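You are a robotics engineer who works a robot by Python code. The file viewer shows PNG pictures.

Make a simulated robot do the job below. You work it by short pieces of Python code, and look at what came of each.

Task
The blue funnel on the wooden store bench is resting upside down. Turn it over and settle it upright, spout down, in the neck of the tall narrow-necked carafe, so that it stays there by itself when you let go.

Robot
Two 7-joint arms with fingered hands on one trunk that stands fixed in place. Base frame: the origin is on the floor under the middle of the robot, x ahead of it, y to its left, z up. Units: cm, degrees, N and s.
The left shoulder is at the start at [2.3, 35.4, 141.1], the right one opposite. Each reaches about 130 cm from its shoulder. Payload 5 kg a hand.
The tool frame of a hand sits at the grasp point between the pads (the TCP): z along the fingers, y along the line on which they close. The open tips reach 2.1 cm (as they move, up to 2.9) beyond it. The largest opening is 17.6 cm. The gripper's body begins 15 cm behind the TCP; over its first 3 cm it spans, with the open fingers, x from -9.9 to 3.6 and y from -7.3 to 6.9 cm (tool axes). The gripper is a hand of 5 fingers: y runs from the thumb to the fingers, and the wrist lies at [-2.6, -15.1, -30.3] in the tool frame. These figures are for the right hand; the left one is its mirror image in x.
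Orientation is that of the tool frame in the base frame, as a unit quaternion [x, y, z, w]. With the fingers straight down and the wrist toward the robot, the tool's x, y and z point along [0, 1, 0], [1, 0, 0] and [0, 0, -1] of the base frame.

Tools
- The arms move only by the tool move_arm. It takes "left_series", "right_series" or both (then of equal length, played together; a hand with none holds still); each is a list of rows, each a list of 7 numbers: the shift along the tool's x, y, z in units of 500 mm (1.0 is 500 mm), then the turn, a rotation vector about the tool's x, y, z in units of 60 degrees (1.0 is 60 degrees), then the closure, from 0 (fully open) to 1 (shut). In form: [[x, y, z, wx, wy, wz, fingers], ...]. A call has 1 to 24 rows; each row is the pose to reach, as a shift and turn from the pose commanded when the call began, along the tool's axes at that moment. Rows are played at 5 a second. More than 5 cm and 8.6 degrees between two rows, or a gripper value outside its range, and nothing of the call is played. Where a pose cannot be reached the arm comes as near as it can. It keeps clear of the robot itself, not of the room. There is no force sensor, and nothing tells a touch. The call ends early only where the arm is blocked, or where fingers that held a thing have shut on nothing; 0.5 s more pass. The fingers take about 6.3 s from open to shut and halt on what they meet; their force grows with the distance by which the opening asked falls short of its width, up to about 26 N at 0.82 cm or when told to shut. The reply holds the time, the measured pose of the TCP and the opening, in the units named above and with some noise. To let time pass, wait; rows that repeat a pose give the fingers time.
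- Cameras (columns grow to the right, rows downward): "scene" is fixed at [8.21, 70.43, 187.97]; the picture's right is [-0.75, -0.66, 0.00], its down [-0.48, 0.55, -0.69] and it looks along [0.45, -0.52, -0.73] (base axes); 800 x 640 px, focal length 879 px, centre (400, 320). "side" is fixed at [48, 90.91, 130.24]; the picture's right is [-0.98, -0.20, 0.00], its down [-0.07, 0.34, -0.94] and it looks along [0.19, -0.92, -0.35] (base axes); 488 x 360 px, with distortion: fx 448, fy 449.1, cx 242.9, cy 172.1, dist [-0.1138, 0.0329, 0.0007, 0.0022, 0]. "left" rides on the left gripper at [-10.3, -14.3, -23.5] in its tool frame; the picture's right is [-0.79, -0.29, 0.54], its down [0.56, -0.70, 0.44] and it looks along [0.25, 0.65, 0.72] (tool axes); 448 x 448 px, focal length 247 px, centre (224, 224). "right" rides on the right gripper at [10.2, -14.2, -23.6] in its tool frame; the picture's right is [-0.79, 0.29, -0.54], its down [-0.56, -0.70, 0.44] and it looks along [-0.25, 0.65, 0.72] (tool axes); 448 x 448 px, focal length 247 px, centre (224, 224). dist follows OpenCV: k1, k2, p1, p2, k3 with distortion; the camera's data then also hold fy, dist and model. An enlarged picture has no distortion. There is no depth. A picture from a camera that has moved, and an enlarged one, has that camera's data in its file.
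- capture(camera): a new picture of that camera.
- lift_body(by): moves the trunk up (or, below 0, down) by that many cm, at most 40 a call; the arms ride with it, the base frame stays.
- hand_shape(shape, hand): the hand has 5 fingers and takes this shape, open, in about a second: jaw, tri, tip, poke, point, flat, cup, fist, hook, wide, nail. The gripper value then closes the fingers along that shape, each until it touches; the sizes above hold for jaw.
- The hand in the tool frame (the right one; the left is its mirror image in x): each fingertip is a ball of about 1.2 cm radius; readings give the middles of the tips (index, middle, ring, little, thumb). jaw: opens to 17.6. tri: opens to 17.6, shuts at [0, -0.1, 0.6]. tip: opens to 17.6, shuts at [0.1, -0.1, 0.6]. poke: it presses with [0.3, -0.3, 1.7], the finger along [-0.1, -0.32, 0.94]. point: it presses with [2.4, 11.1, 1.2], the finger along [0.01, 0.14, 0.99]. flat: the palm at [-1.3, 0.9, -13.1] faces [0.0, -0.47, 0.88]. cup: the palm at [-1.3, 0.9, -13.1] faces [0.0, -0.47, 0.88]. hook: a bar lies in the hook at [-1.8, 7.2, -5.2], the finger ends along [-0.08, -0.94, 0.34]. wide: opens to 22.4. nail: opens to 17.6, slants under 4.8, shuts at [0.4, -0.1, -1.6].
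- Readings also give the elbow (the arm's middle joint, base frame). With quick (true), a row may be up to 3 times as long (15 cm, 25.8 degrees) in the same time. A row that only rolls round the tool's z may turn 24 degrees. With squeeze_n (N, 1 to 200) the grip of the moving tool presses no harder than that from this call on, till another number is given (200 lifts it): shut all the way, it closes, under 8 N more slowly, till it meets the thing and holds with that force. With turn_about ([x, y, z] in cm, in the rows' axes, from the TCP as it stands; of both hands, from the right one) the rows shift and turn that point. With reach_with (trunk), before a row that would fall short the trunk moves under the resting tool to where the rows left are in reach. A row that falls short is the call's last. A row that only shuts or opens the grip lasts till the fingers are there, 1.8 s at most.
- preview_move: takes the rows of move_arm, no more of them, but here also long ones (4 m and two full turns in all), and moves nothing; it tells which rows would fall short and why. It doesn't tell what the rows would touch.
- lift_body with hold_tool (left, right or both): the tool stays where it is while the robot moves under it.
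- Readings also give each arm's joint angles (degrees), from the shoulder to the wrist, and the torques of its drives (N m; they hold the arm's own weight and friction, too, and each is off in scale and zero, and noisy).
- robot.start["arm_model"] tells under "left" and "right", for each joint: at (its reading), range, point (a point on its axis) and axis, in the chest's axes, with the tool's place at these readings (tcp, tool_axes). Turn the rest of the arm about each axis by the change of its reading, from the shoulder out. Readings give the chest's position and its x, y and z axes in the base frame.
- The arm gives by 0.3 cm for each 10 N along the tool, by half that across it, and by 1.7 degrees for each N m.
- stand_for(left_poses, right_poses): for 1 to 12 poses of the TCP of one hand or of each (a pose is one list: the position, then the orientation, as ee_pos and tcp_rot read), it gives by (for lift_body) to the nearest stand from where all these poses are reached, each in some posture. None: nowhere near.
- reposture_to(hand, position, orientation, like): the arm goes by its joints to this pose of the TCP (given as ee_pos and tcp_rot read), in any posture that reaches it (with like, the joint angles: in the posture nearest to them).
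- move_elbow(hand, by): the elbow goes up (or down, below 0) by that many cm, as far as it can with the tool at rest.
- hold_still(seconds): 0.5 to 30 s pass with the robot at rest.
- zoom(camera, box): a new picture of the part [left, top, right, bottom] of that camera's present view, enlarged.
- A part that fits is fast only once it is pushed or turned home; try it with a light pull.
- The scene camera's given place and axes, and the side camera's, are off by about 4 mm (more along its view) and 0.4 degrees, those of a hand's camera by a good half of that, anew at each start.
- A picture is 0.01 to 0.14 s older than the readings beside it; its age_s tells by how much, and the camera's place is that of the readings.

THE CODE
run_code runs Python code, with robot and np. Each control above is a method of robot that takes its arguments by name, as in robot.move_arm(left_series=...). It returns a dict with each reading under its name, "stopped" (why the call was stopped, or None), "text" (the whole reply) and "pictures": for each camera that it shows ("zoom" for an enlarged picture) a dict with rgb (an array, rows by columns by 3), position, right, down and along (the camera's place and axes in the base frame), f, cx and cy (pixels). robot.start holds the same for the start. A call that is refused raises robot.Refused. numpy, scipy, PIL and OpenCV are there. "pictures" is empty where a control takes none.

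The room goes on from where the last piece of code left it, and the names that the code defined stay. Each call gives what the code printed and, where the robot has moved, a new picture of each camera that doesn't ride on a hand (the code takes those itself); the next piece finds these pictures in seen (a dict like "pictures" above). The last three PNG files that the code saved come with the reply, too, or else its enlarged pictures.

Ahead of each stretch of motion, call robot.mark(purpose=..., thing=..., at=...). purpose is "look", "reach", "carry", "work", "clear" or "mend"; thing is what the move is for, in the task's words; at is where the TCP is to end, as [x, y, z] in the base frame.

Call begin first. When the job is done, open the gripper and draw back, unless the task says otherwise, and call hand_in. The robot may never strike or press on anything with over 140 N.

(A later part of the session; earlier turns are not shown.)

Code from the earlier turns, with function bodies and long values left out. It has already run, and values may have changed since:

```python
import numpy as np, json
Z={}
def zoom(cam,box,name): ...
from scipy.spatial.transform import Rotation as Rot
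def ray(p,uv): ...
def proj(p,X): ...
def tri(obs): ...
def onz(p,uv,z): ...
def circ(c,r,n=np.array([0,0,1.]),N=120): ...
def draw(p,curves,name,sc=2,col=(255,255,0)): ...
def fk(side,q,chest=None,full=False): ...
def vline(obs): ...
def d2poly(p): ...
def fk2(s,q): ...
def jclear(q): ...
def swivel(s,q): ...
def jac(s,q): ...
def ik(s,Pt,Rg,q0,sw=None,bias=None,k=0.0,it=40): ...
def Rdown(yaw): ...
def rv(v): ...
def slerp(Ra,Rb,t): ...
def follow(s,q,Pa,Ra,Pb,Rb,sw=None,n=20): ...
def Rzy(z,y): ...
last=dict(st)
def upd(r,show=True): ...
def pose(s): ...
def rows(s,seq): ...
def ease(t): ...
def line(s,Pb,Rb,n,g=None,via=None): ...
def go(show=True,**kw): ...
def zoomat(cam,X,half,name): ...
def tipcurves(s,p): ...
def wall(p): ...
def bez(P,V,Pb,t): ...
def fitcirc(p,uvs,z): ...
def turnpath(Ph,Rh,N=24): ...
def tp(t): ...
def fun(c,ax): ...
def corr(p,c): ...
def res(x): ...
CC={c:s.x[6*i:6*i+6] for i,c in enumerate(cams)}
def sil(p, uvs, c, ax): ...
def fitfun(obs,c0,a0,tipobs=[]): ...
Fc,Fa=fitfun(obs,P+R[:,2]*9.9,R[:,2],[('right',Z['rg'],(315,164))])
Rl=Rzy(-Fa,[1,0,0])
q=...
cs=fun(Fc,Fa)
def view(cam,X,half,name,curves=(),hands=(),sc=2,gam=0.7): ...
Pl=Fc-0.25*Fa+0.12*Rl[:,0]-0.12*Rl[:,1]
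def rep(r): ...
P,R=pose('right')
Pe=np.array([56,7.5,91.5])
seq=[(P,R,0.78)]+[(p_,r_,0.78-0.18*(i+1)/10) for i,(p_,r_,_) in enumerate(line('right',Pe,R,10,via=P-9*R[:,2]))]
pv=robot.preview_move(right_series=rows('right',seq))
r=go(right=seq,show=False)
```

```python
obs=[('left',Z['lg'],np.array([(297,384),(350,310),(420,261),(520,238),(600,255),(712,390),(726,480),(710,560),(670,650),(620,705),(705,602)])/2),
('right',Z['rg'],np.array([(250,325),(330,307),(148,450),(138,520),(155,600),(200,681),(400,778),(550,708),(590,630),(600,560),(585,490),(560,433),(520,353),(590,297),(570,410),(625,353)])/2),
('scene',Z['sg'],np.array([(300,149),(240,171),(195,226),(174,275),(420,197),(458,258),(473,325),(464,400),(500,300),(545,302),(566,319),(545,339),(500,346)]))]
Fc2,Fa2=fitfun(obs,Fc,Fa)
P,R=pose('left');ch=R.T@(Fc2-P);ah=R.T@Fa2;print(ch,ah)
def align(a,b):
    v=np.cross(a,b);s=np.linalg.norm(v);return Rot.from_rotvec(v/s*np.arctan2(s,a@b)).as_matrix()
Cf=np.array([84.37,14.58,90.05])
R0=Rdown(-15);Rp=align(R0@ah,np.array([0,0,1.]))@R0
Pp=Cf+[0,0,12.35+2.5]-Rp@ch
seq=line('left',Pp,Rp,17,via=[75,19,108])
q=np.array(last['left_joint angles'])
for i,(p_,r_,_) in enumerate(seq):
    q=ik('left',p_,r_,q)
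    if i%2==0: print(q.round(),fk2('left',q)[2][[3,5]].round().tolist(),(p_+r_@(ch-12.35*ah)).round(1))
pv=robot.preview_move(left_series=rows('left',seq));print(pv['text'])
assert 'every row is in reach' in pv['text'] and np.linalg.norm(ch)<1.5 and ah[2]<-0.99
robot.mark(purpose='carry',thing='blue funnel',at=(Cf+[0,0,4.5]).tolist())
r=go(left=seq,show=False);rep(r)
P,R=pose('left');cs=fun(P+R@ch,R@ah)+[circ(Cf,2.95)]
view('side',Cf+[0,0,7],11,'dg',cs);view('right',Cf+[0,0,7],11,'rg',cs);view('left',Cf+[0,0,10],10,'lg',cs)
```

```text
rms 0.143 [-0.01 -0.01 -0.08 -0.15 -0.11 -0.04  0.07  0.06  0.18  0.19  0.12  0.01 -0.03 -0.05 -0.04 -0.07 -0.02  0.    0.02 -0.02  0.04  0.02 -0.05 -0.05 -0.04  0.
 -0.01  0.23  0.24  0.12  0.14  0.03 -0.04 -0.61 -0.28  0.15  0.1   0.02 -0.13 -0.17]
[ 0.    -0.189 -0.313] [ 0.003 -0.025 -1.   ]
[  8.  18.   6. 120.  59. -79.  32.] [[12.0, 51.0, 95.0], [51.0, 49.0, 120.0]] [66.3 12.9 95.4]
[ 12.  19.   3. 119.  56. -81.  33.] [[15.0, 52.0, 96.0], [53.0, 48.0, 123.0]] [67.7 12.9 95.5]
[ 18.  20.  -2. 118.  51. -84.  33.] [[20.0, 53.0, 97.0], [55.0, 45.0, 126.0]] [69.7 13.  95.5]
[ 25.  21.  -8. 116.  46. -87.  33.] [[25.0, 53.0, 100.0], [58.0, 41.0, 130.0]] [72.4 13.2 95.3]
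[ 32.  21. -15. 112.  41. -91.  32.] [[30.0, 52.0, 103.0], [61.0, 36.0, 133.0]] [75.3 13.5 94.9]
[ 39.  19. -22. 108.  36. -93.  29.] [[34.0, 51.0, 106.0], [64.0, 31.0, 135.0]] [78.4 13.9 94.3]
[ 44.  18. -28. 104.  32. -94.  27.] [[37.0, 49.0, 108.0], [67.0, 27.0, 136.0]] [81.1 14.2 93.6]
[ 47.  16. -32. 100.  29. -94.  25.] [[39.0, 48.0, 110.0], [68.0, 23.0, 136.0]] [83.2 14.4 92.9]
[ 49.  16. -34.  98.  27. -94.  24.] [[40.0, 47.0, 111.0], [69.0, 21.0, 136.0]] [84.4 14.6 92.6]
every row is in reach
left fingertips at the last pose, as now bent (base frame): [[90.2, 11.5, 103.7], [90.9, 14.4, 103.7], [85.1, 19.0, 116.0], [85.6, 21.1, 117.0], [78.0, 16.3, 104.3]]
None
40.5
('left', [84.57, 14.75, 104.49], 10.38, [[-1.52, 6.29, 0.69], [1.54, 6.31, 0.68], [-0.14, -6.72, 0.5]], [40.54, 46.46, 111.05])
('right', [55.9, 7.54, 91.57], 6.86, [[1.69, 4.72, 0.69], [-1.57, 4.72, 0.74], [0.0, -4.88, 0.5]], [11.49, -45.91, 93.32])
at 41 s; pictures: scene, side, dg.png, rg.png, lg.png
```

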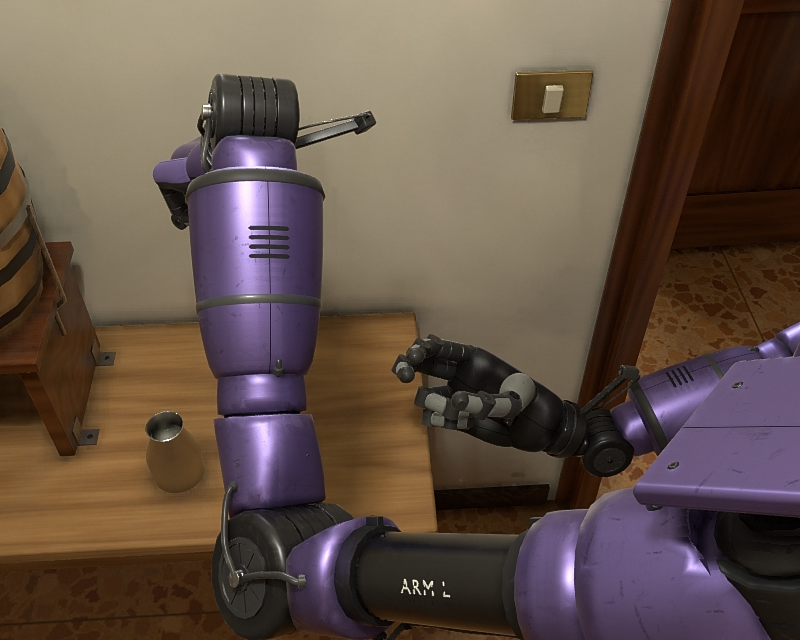

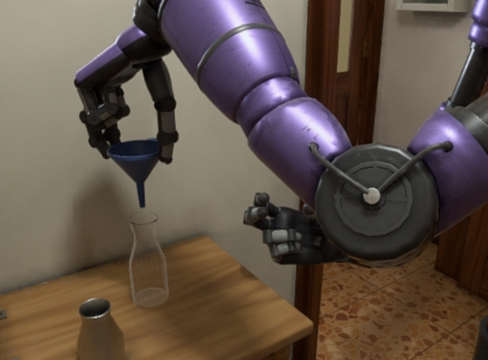

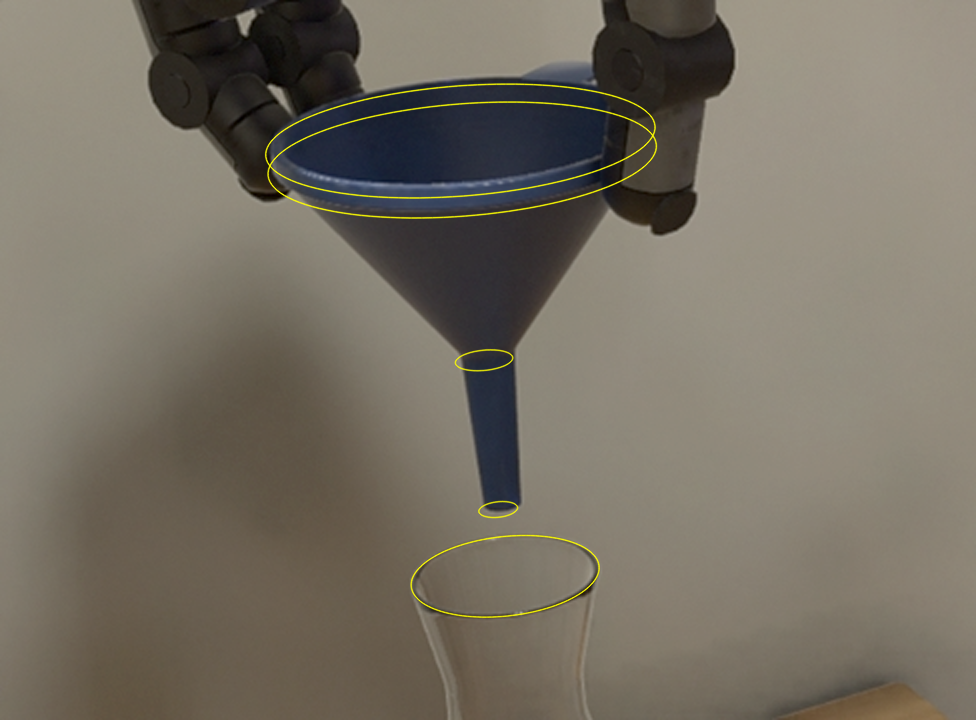

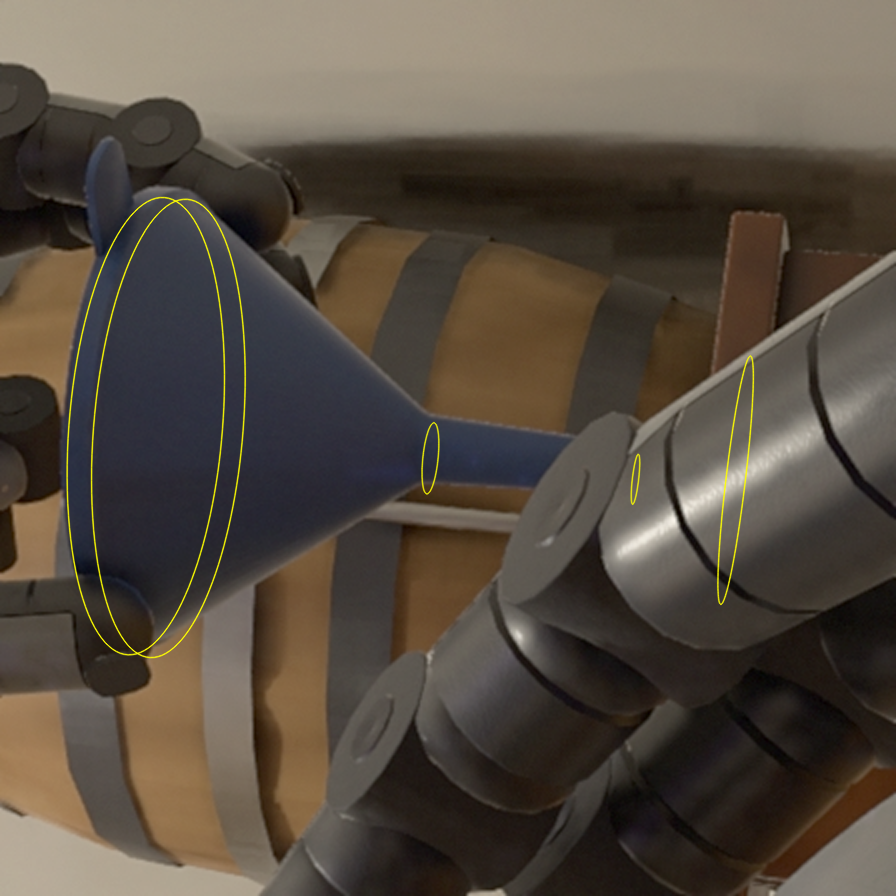

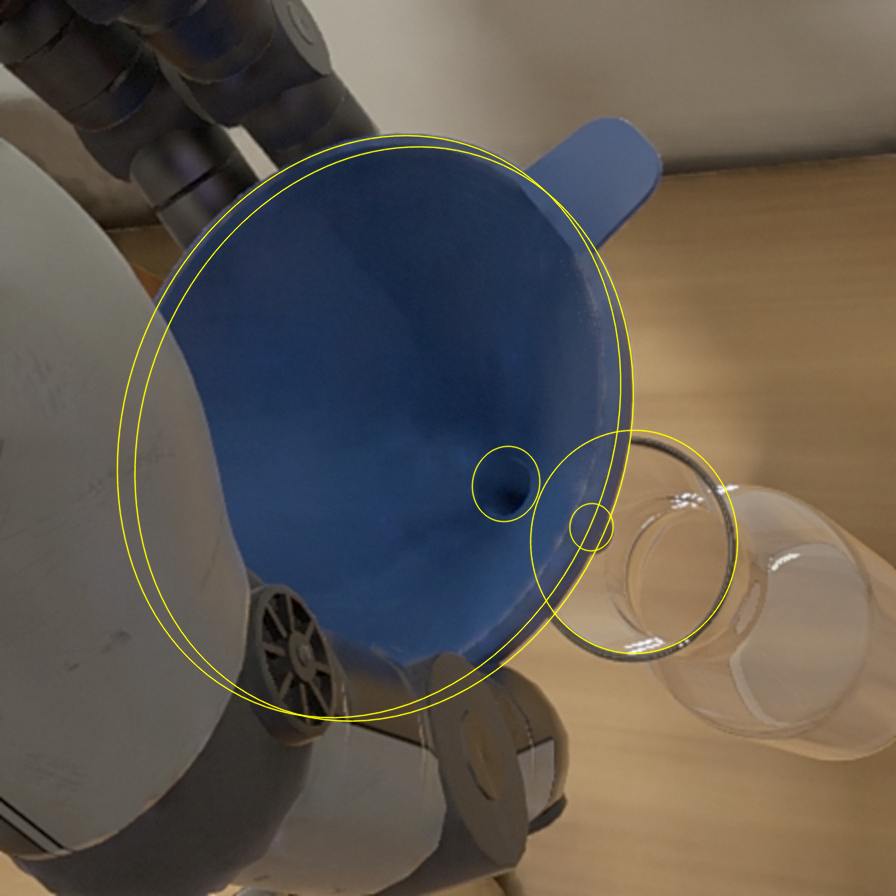

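```python
obs=[('side',Z['dg'],np.array([(450,80),(380,90),(300,118),(271,160),(330,222),(400,292),(450,343),(468,400),(482,495),(502,510),(521,495),(516,400),(530,322),(570,265),(600,221)])/2),
('right',Z['rg'],np.array([(160,186),(85,295),(65,400),(62,500),(260,253),(340,332),(410,401),(470,421),(560,433),(520,486),(450,483),(400,498),(320,543),(220,600)])/2),
('left',Z['lg'],np.array([(157,296),(220,215),(290,162),(400,133),(490,150),(620,300),(633,400),(615,500),(570,595),(510,658)])/2)]
P,R=pose('left')
Fc3,Fa3=fitfun(obs,P+R@ch,R@ah);print(Fc3,Fa3)
ch=R.T@(Fc3-P);ah=R.T@Fa3
Rp=align(Fa3,np.array([0,0,1.]))@R
Cf=np.array([84.33,14.62,90.05])
Pp=Cf+[0,0,4.58+0.25]-Rp@ch;print(Pp-P)
assert Fa3[2]>0.998 and np.linalg.norm((Pp-P)[:2])<0.7
robot.mark(purpose='carry',thing='blue funnel',at=Pp.tolist())
r=go(left=line('left',Pp,Rp,12),show=False);rep(r)
P,R=pose('left');cs=fun(P+R@ch,R@ah)+[circ(Cf,2.95)]
view('side',Cf+[0,0,0],8,'dg');view('right',Cf+[0,0,2],9,'rg',cs);view('left',Cf+[0,0,0],12,'lg',cs)
```

```text
rms 0.081 [-0.01  0.   -0.06 -0.04 -0.12 -0.13 -0.12 -0.07 -0.03  0.02  0.01 -0.04 -0.13 -0.07 -0.04  0.08 -0.1  -0.08 -0.05  0.18  0.04 -0.08 -0.04 -0.   -0.07 -0.07
  0.02 -0.03 -0.08  0.08 -0.02 -0.06 -0.15 -0.16 -0.12 -0.09 -0.05  0.06  0.08]
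[ 84.398  14.582 104.942] [0.007 0.007 1.   ]
[ -0.064   0.041 -10.06 ]
None
43.4
('left', [84.31, 14.59, 94.64], 10.38, [[-1.52, 6.29, 0.69], [1.54, 6.31, 0.68], [-0.04, -6.72, 0.45]], [36.64, 46.98, 106.83])
('right', [55.9, 7.52, 91.56], 6.86, [[1.69, 4.72, 0.69], [-1.57, 4.72, 0.74], [0.0, -4.88, 0.5]], [11.74, -45.92, 93.43])
at 43 s; pictures: scene, side, dg.png, rg.png, lg.png
```

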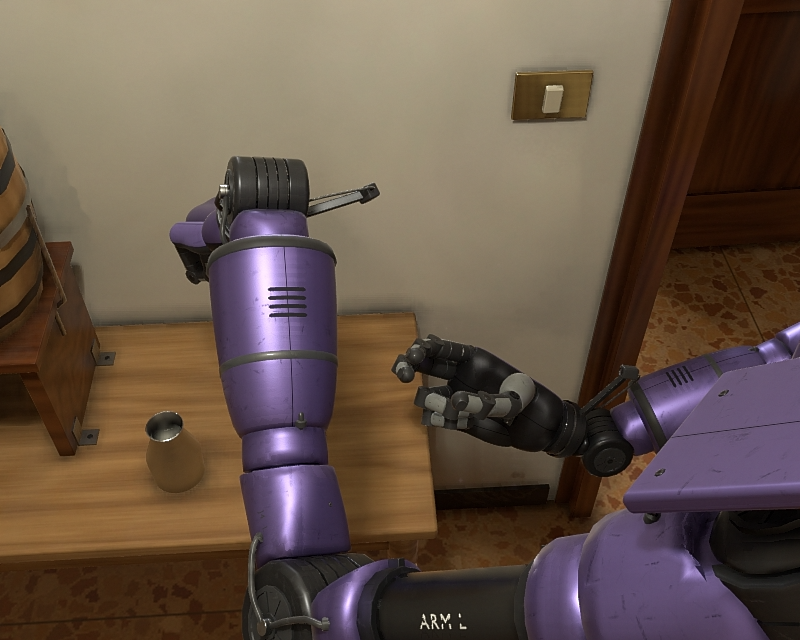

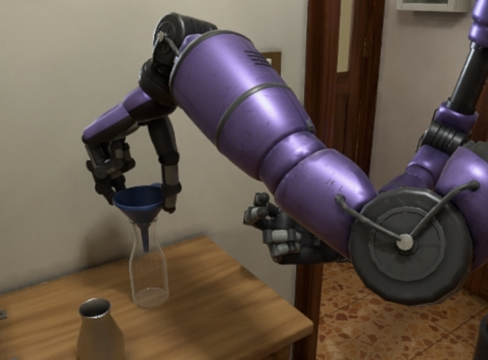

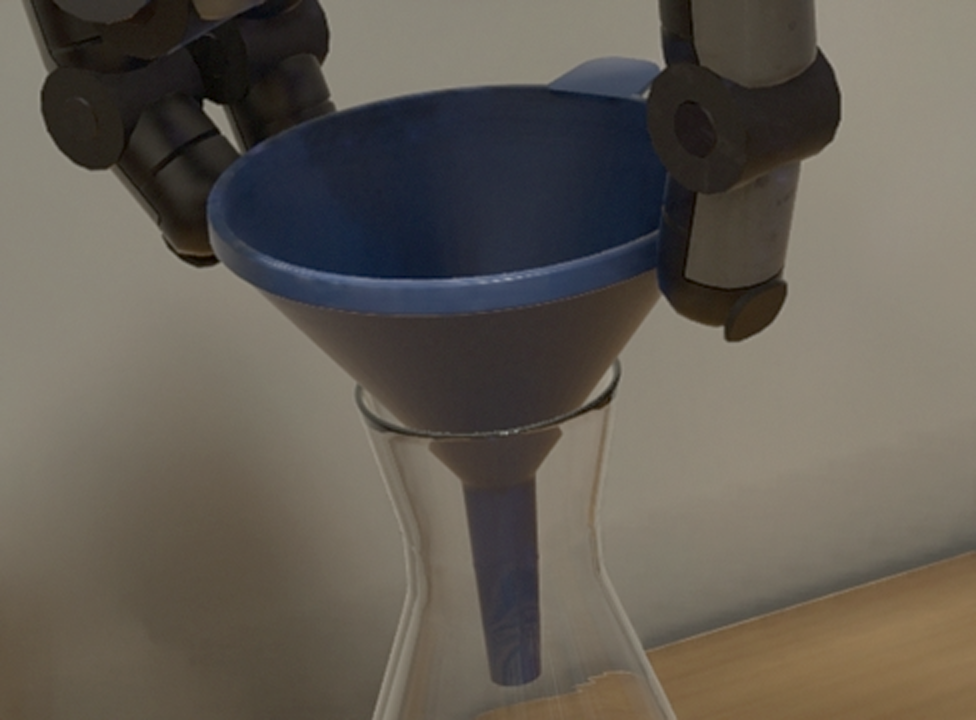

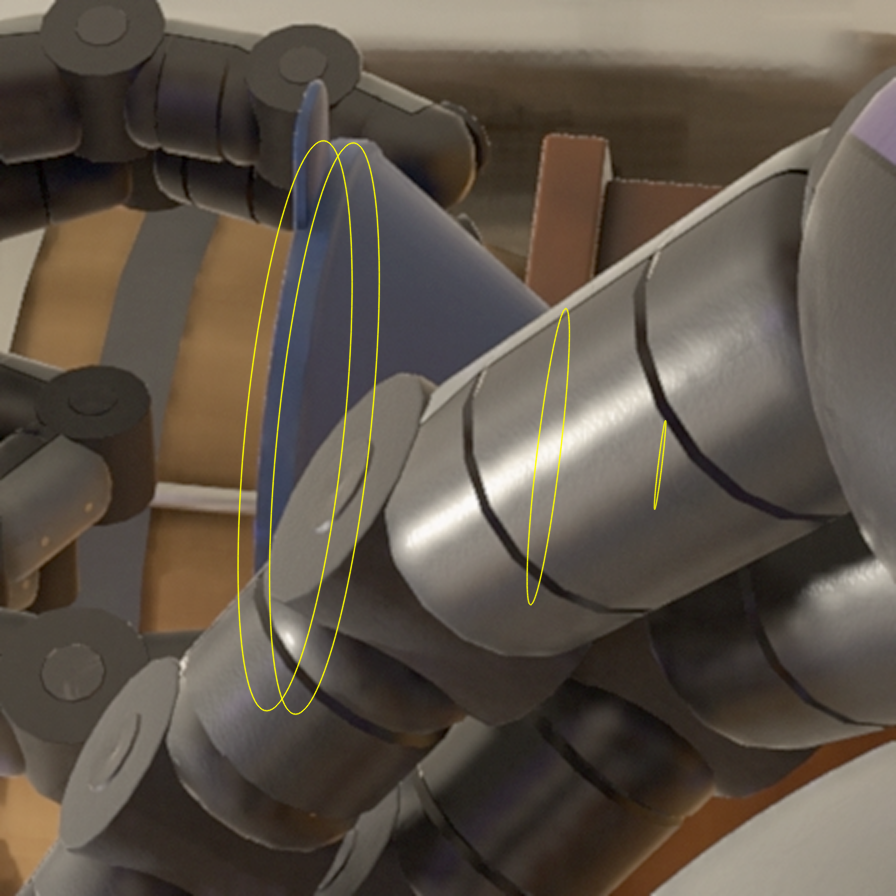

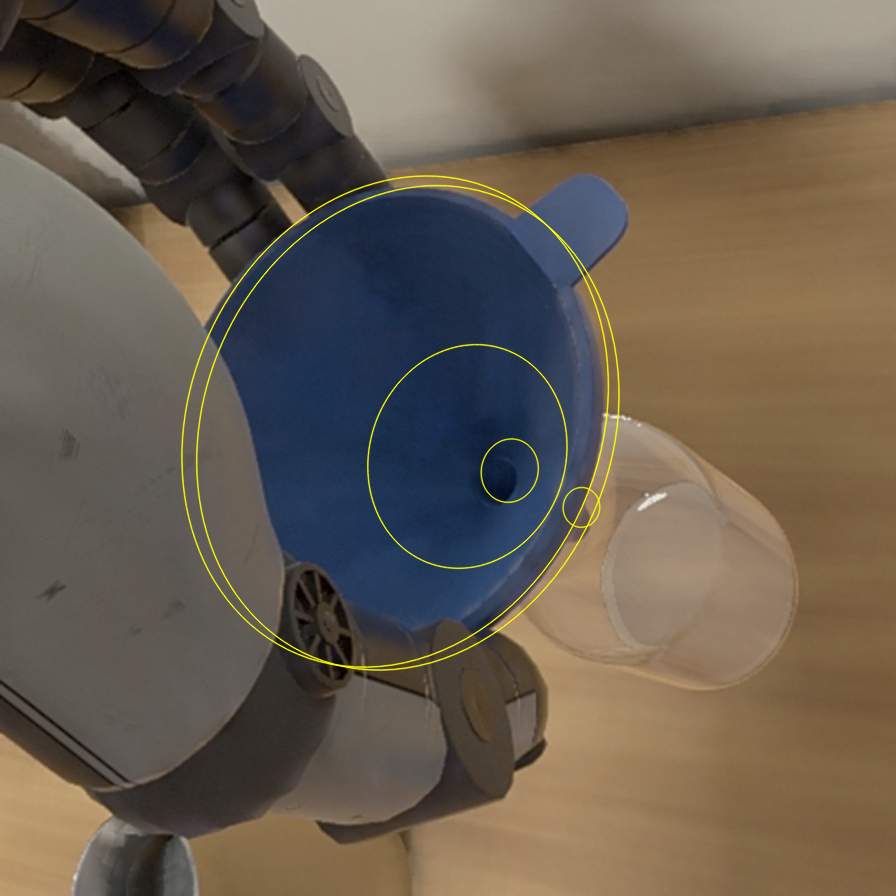

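```python
P,R=pose('left');Ps=P-[0,0,0.33]
robot.mark(purpose='carry',thing='blue funnel',at=Ps.tolist())
r=go(left=[(P-[0,0,0.18],R,1.0),(Ps,R,1.0)],show=False)
view('side',Cf,8,'d_set')
P,R=pose('left')
robot.mark(purpose='clear',thing='blue funnel',at=[70,28,112])
r=go(left=[(P,R,0.1)],show=False);rep(r)
view('side',Cf,8,'dg');view('left',Cf,12,'lg')
```

```text
None
46.1
('left', [84.55, 14.65, 94.31], 15.99, [[-1.43, 9.16, 0.78], [1.45, 9.09, 0.71], [0.04, -9.32, 0.56]], [36.52, 47.08, 106.51])
('right', [55.82, 7.37, 91.62], 6.86, [[1.69, 4.72, 0.69], [-1.48, 4.74, 0.73], [0.0, -4.88, 0.5]], [11.74, -45.92, 93.43])
at 46 s; pictures: scene, side, d_set.png, dg.png, lg.png
```

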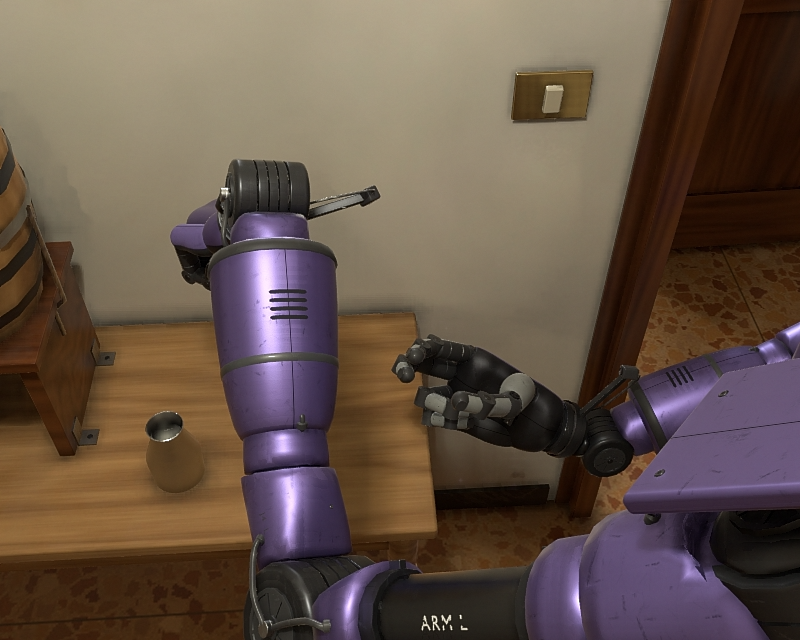

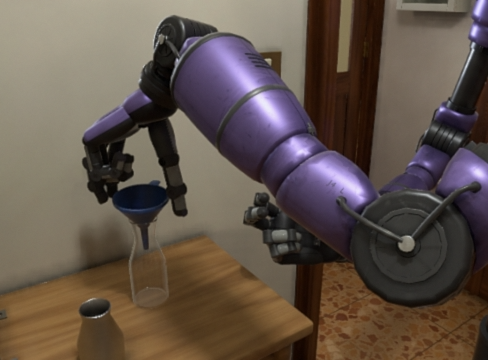

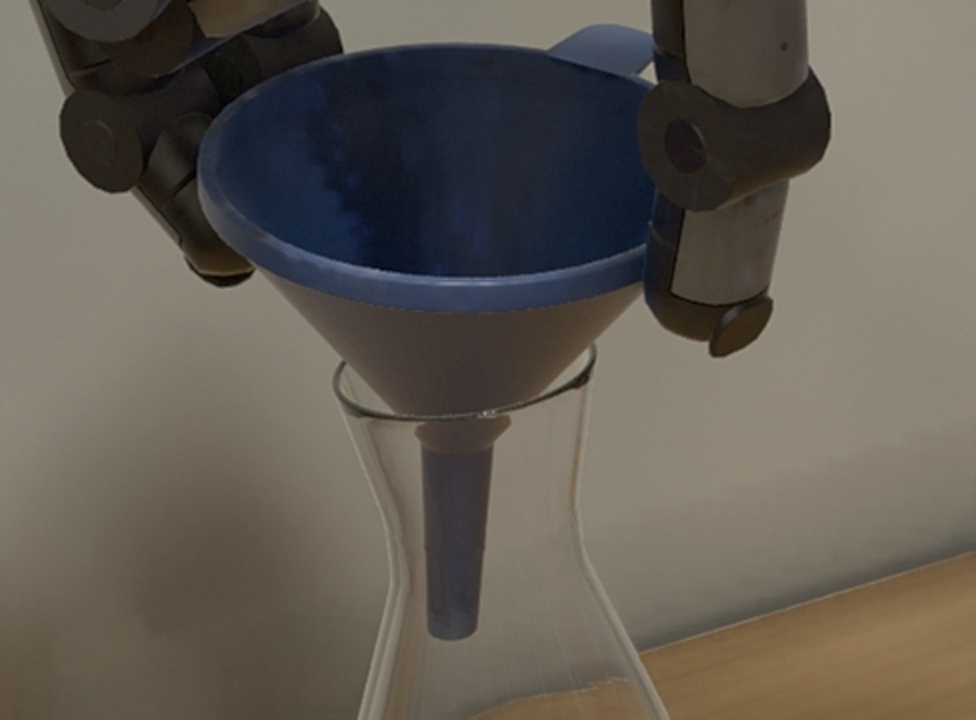

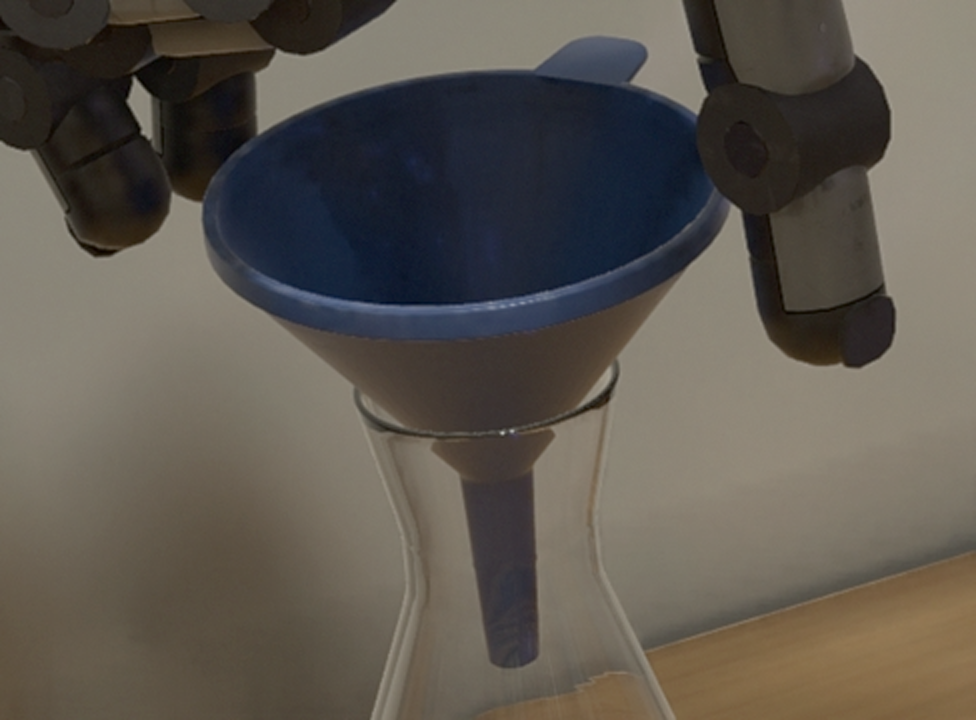

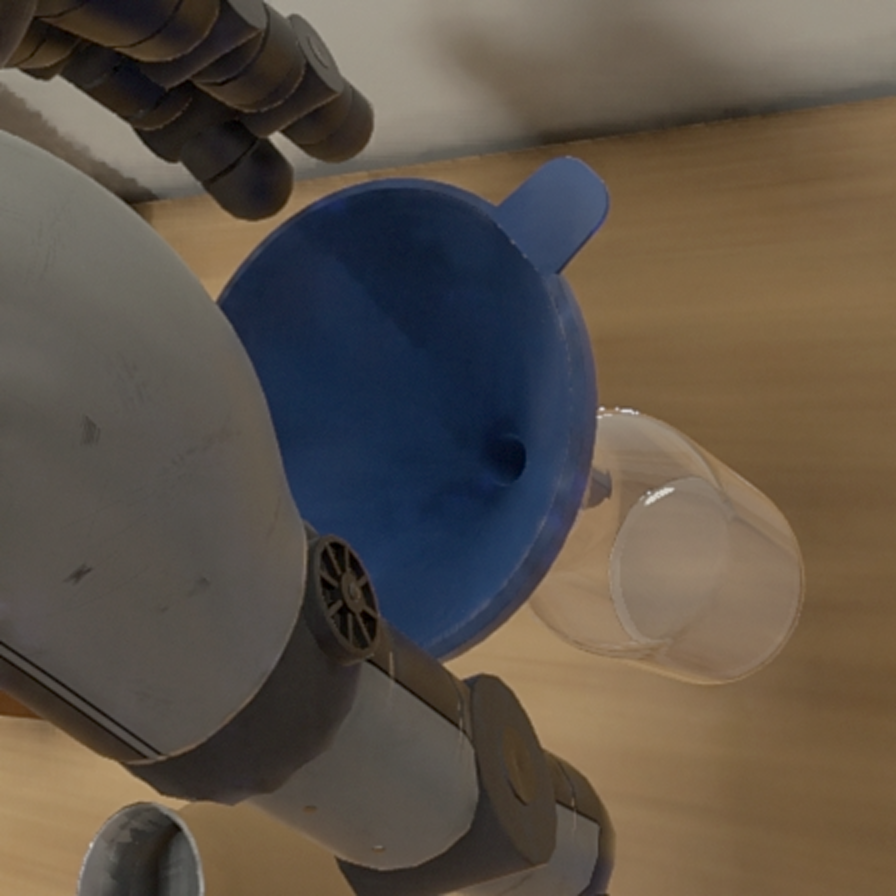

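```python
obs=[('side',Z['dg'],np.array([(500,68),(400,78),(300,110),(230,156),(202,215),(218,272),(290,333),(340,372),(466,520),(487,650),(515,667),(539,650),(535,520),(640,332),(680,275),(722,230),(680,108)])/2),
('left',Z['lg'],np.array([(218,298),(265,238),(330,195),(410,178),(470,191),(580,310),(598,400),(582,500),(540,583),(470,648),(612,487)])/2)]
Fc4,Fa4=fitfun(obs,Cf+[0,0,4.8],np.array([0,0,1.]));print(Fc4,Fa4,np.degrees(np.arccos(Fa4[2])),Fc4-12.35*Fa4)
cs=fun(Fc4,Fa4)
view('right',Cf,11,'rg',cs);view('side',Cf-[0,0,6],17,'dg3')
```

```text
rms 0.06 [ 0.02  0.04  0.04  0.03  0.   -0.06  0.03 -0.03  0.01  0.02  0.09 -0.   -0.04  0.05 -0.02 -0.02 -0.1   0.1   0.08  0.02  0.01  0.02 -0.02  0.01  0.    0.02
  0.04  0.22]
[84.313 14.746 94.857] [-0.035  0.086  0.996] 5.332059286947653 [84.741 13.681 82.56 ]
at 46 s; pictures: rg.png, dg3.png
```

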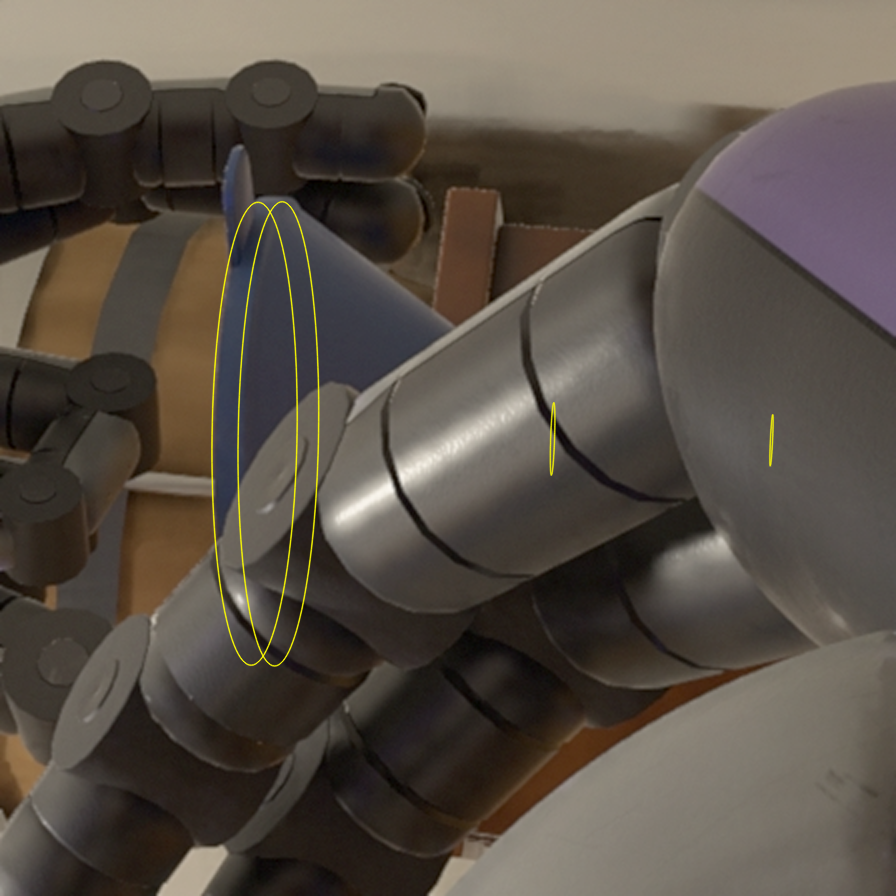

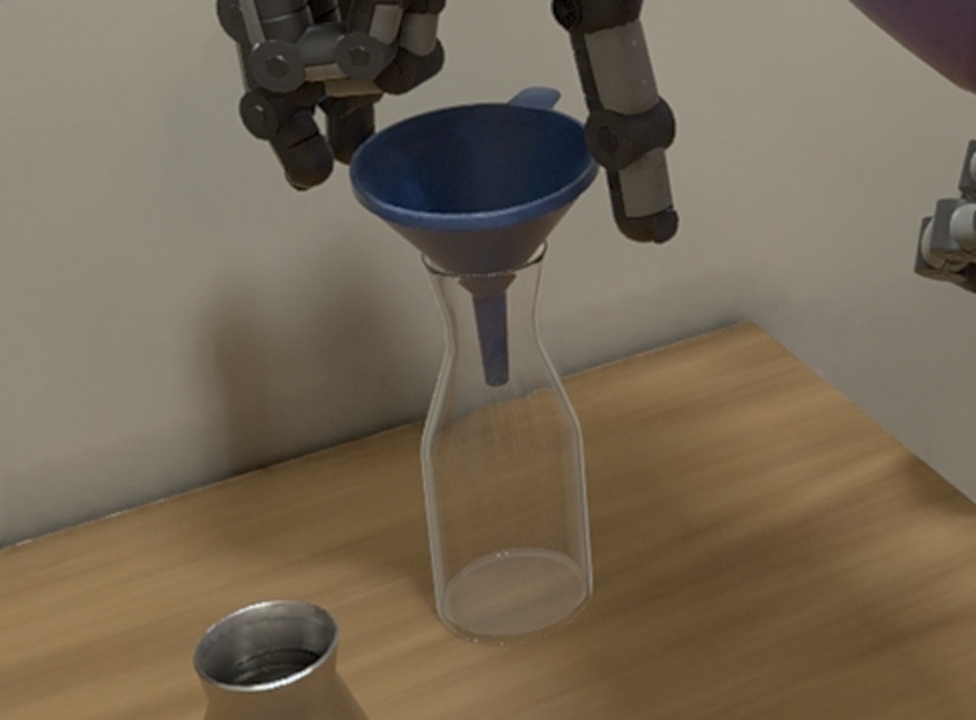

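```python
P,R=pose('left');Pe=np.array([75,24,111.])
robot.mark(purpose='clear',thing='blue funnel',at=Pe.tolist())
r=go(left=line('left',Pe,R,11,g=0.0,via=P+[0,0,15]),show=False);rep(r)
view('side',Cf,8,'dg',cs);view('side',Cf-[0,0,6],17,'dg3',[circ(Cf,2.95)]);view('left',Cf,12,'lg',cs)
```

```text
None
48.8
('left', [74.85, 23.96, 110.73], 17.09, [[-1.5, 9.56, 0.65], [1.45, 9.93, 0.65], [-0.02, -10.2, 0.29]], [36.77, 54.13, 109.7])
('right', [55.83, 7.36, 91.61], 6.86, [[1.69, 4.72, 0.69], [-1.48, 4.74, 0.73], [0.0, -4.88, 0.5]], [11.74, -45.92, 93.43])
at 49 s; pictures: scene, side, dg.png, dg3.png, lg.png
```

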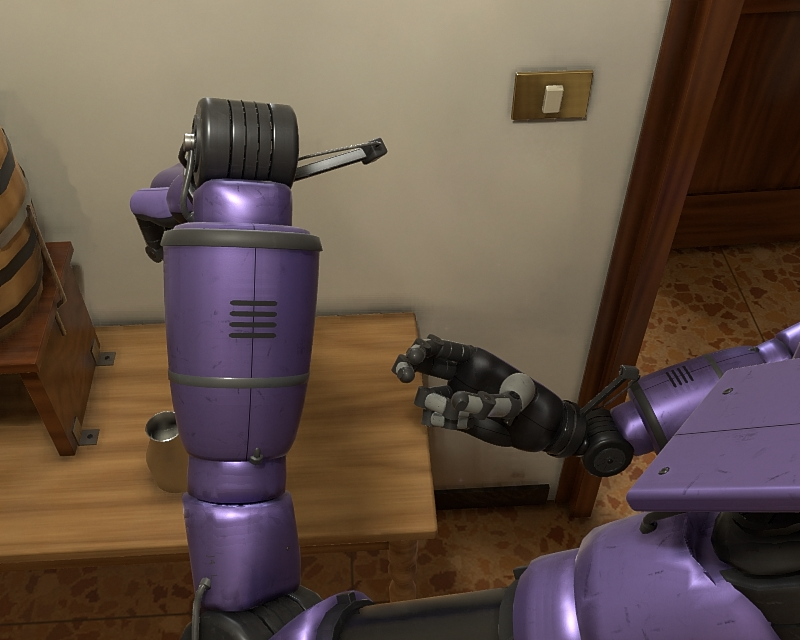

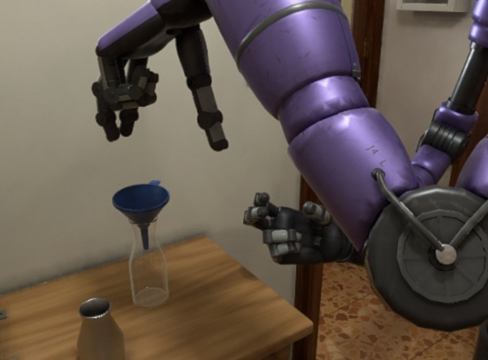

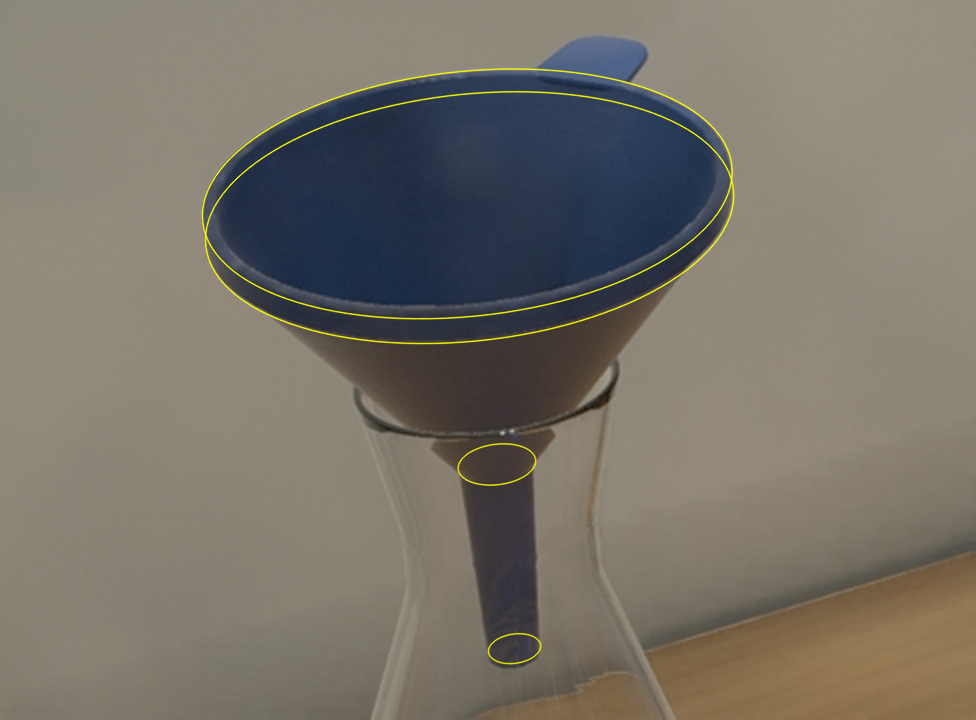

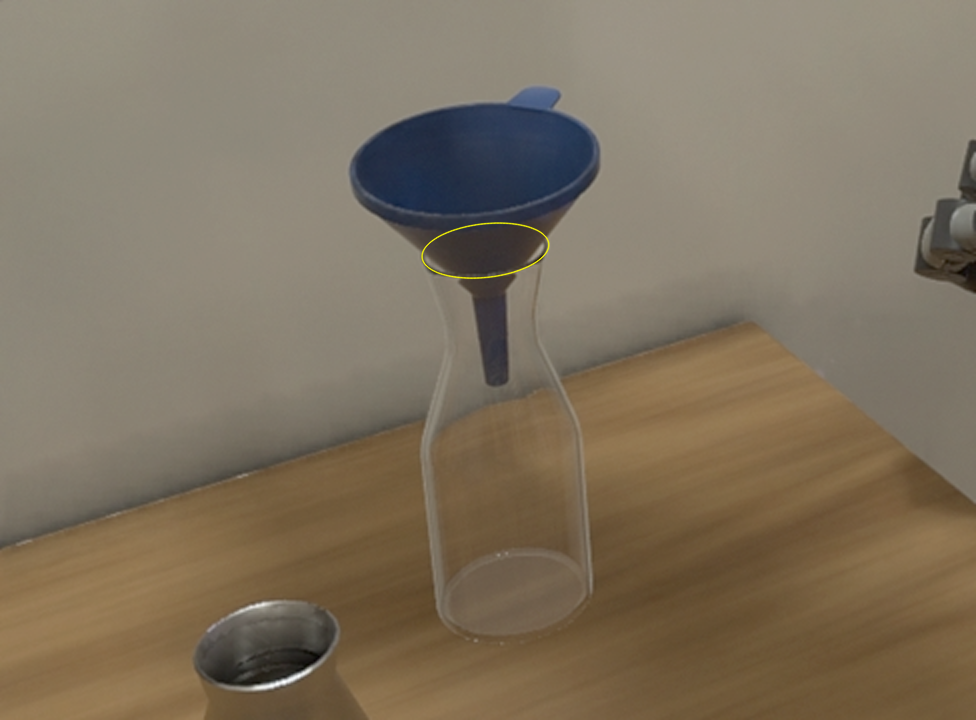

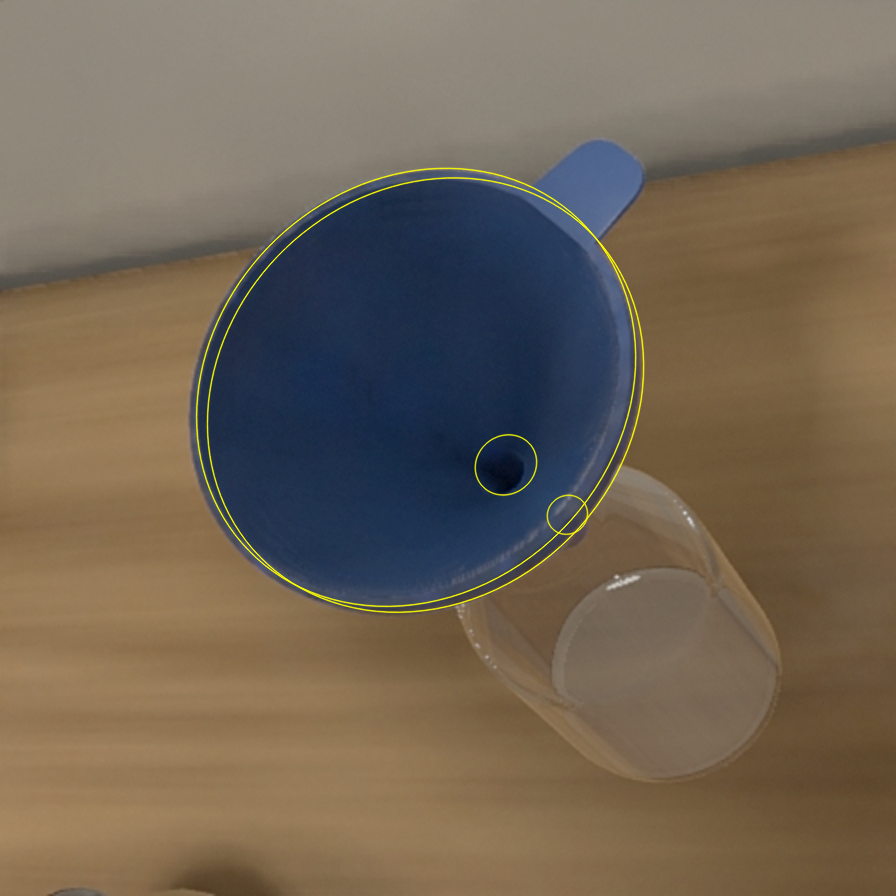

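Request:
hand_in()

```text
Handed in.
```

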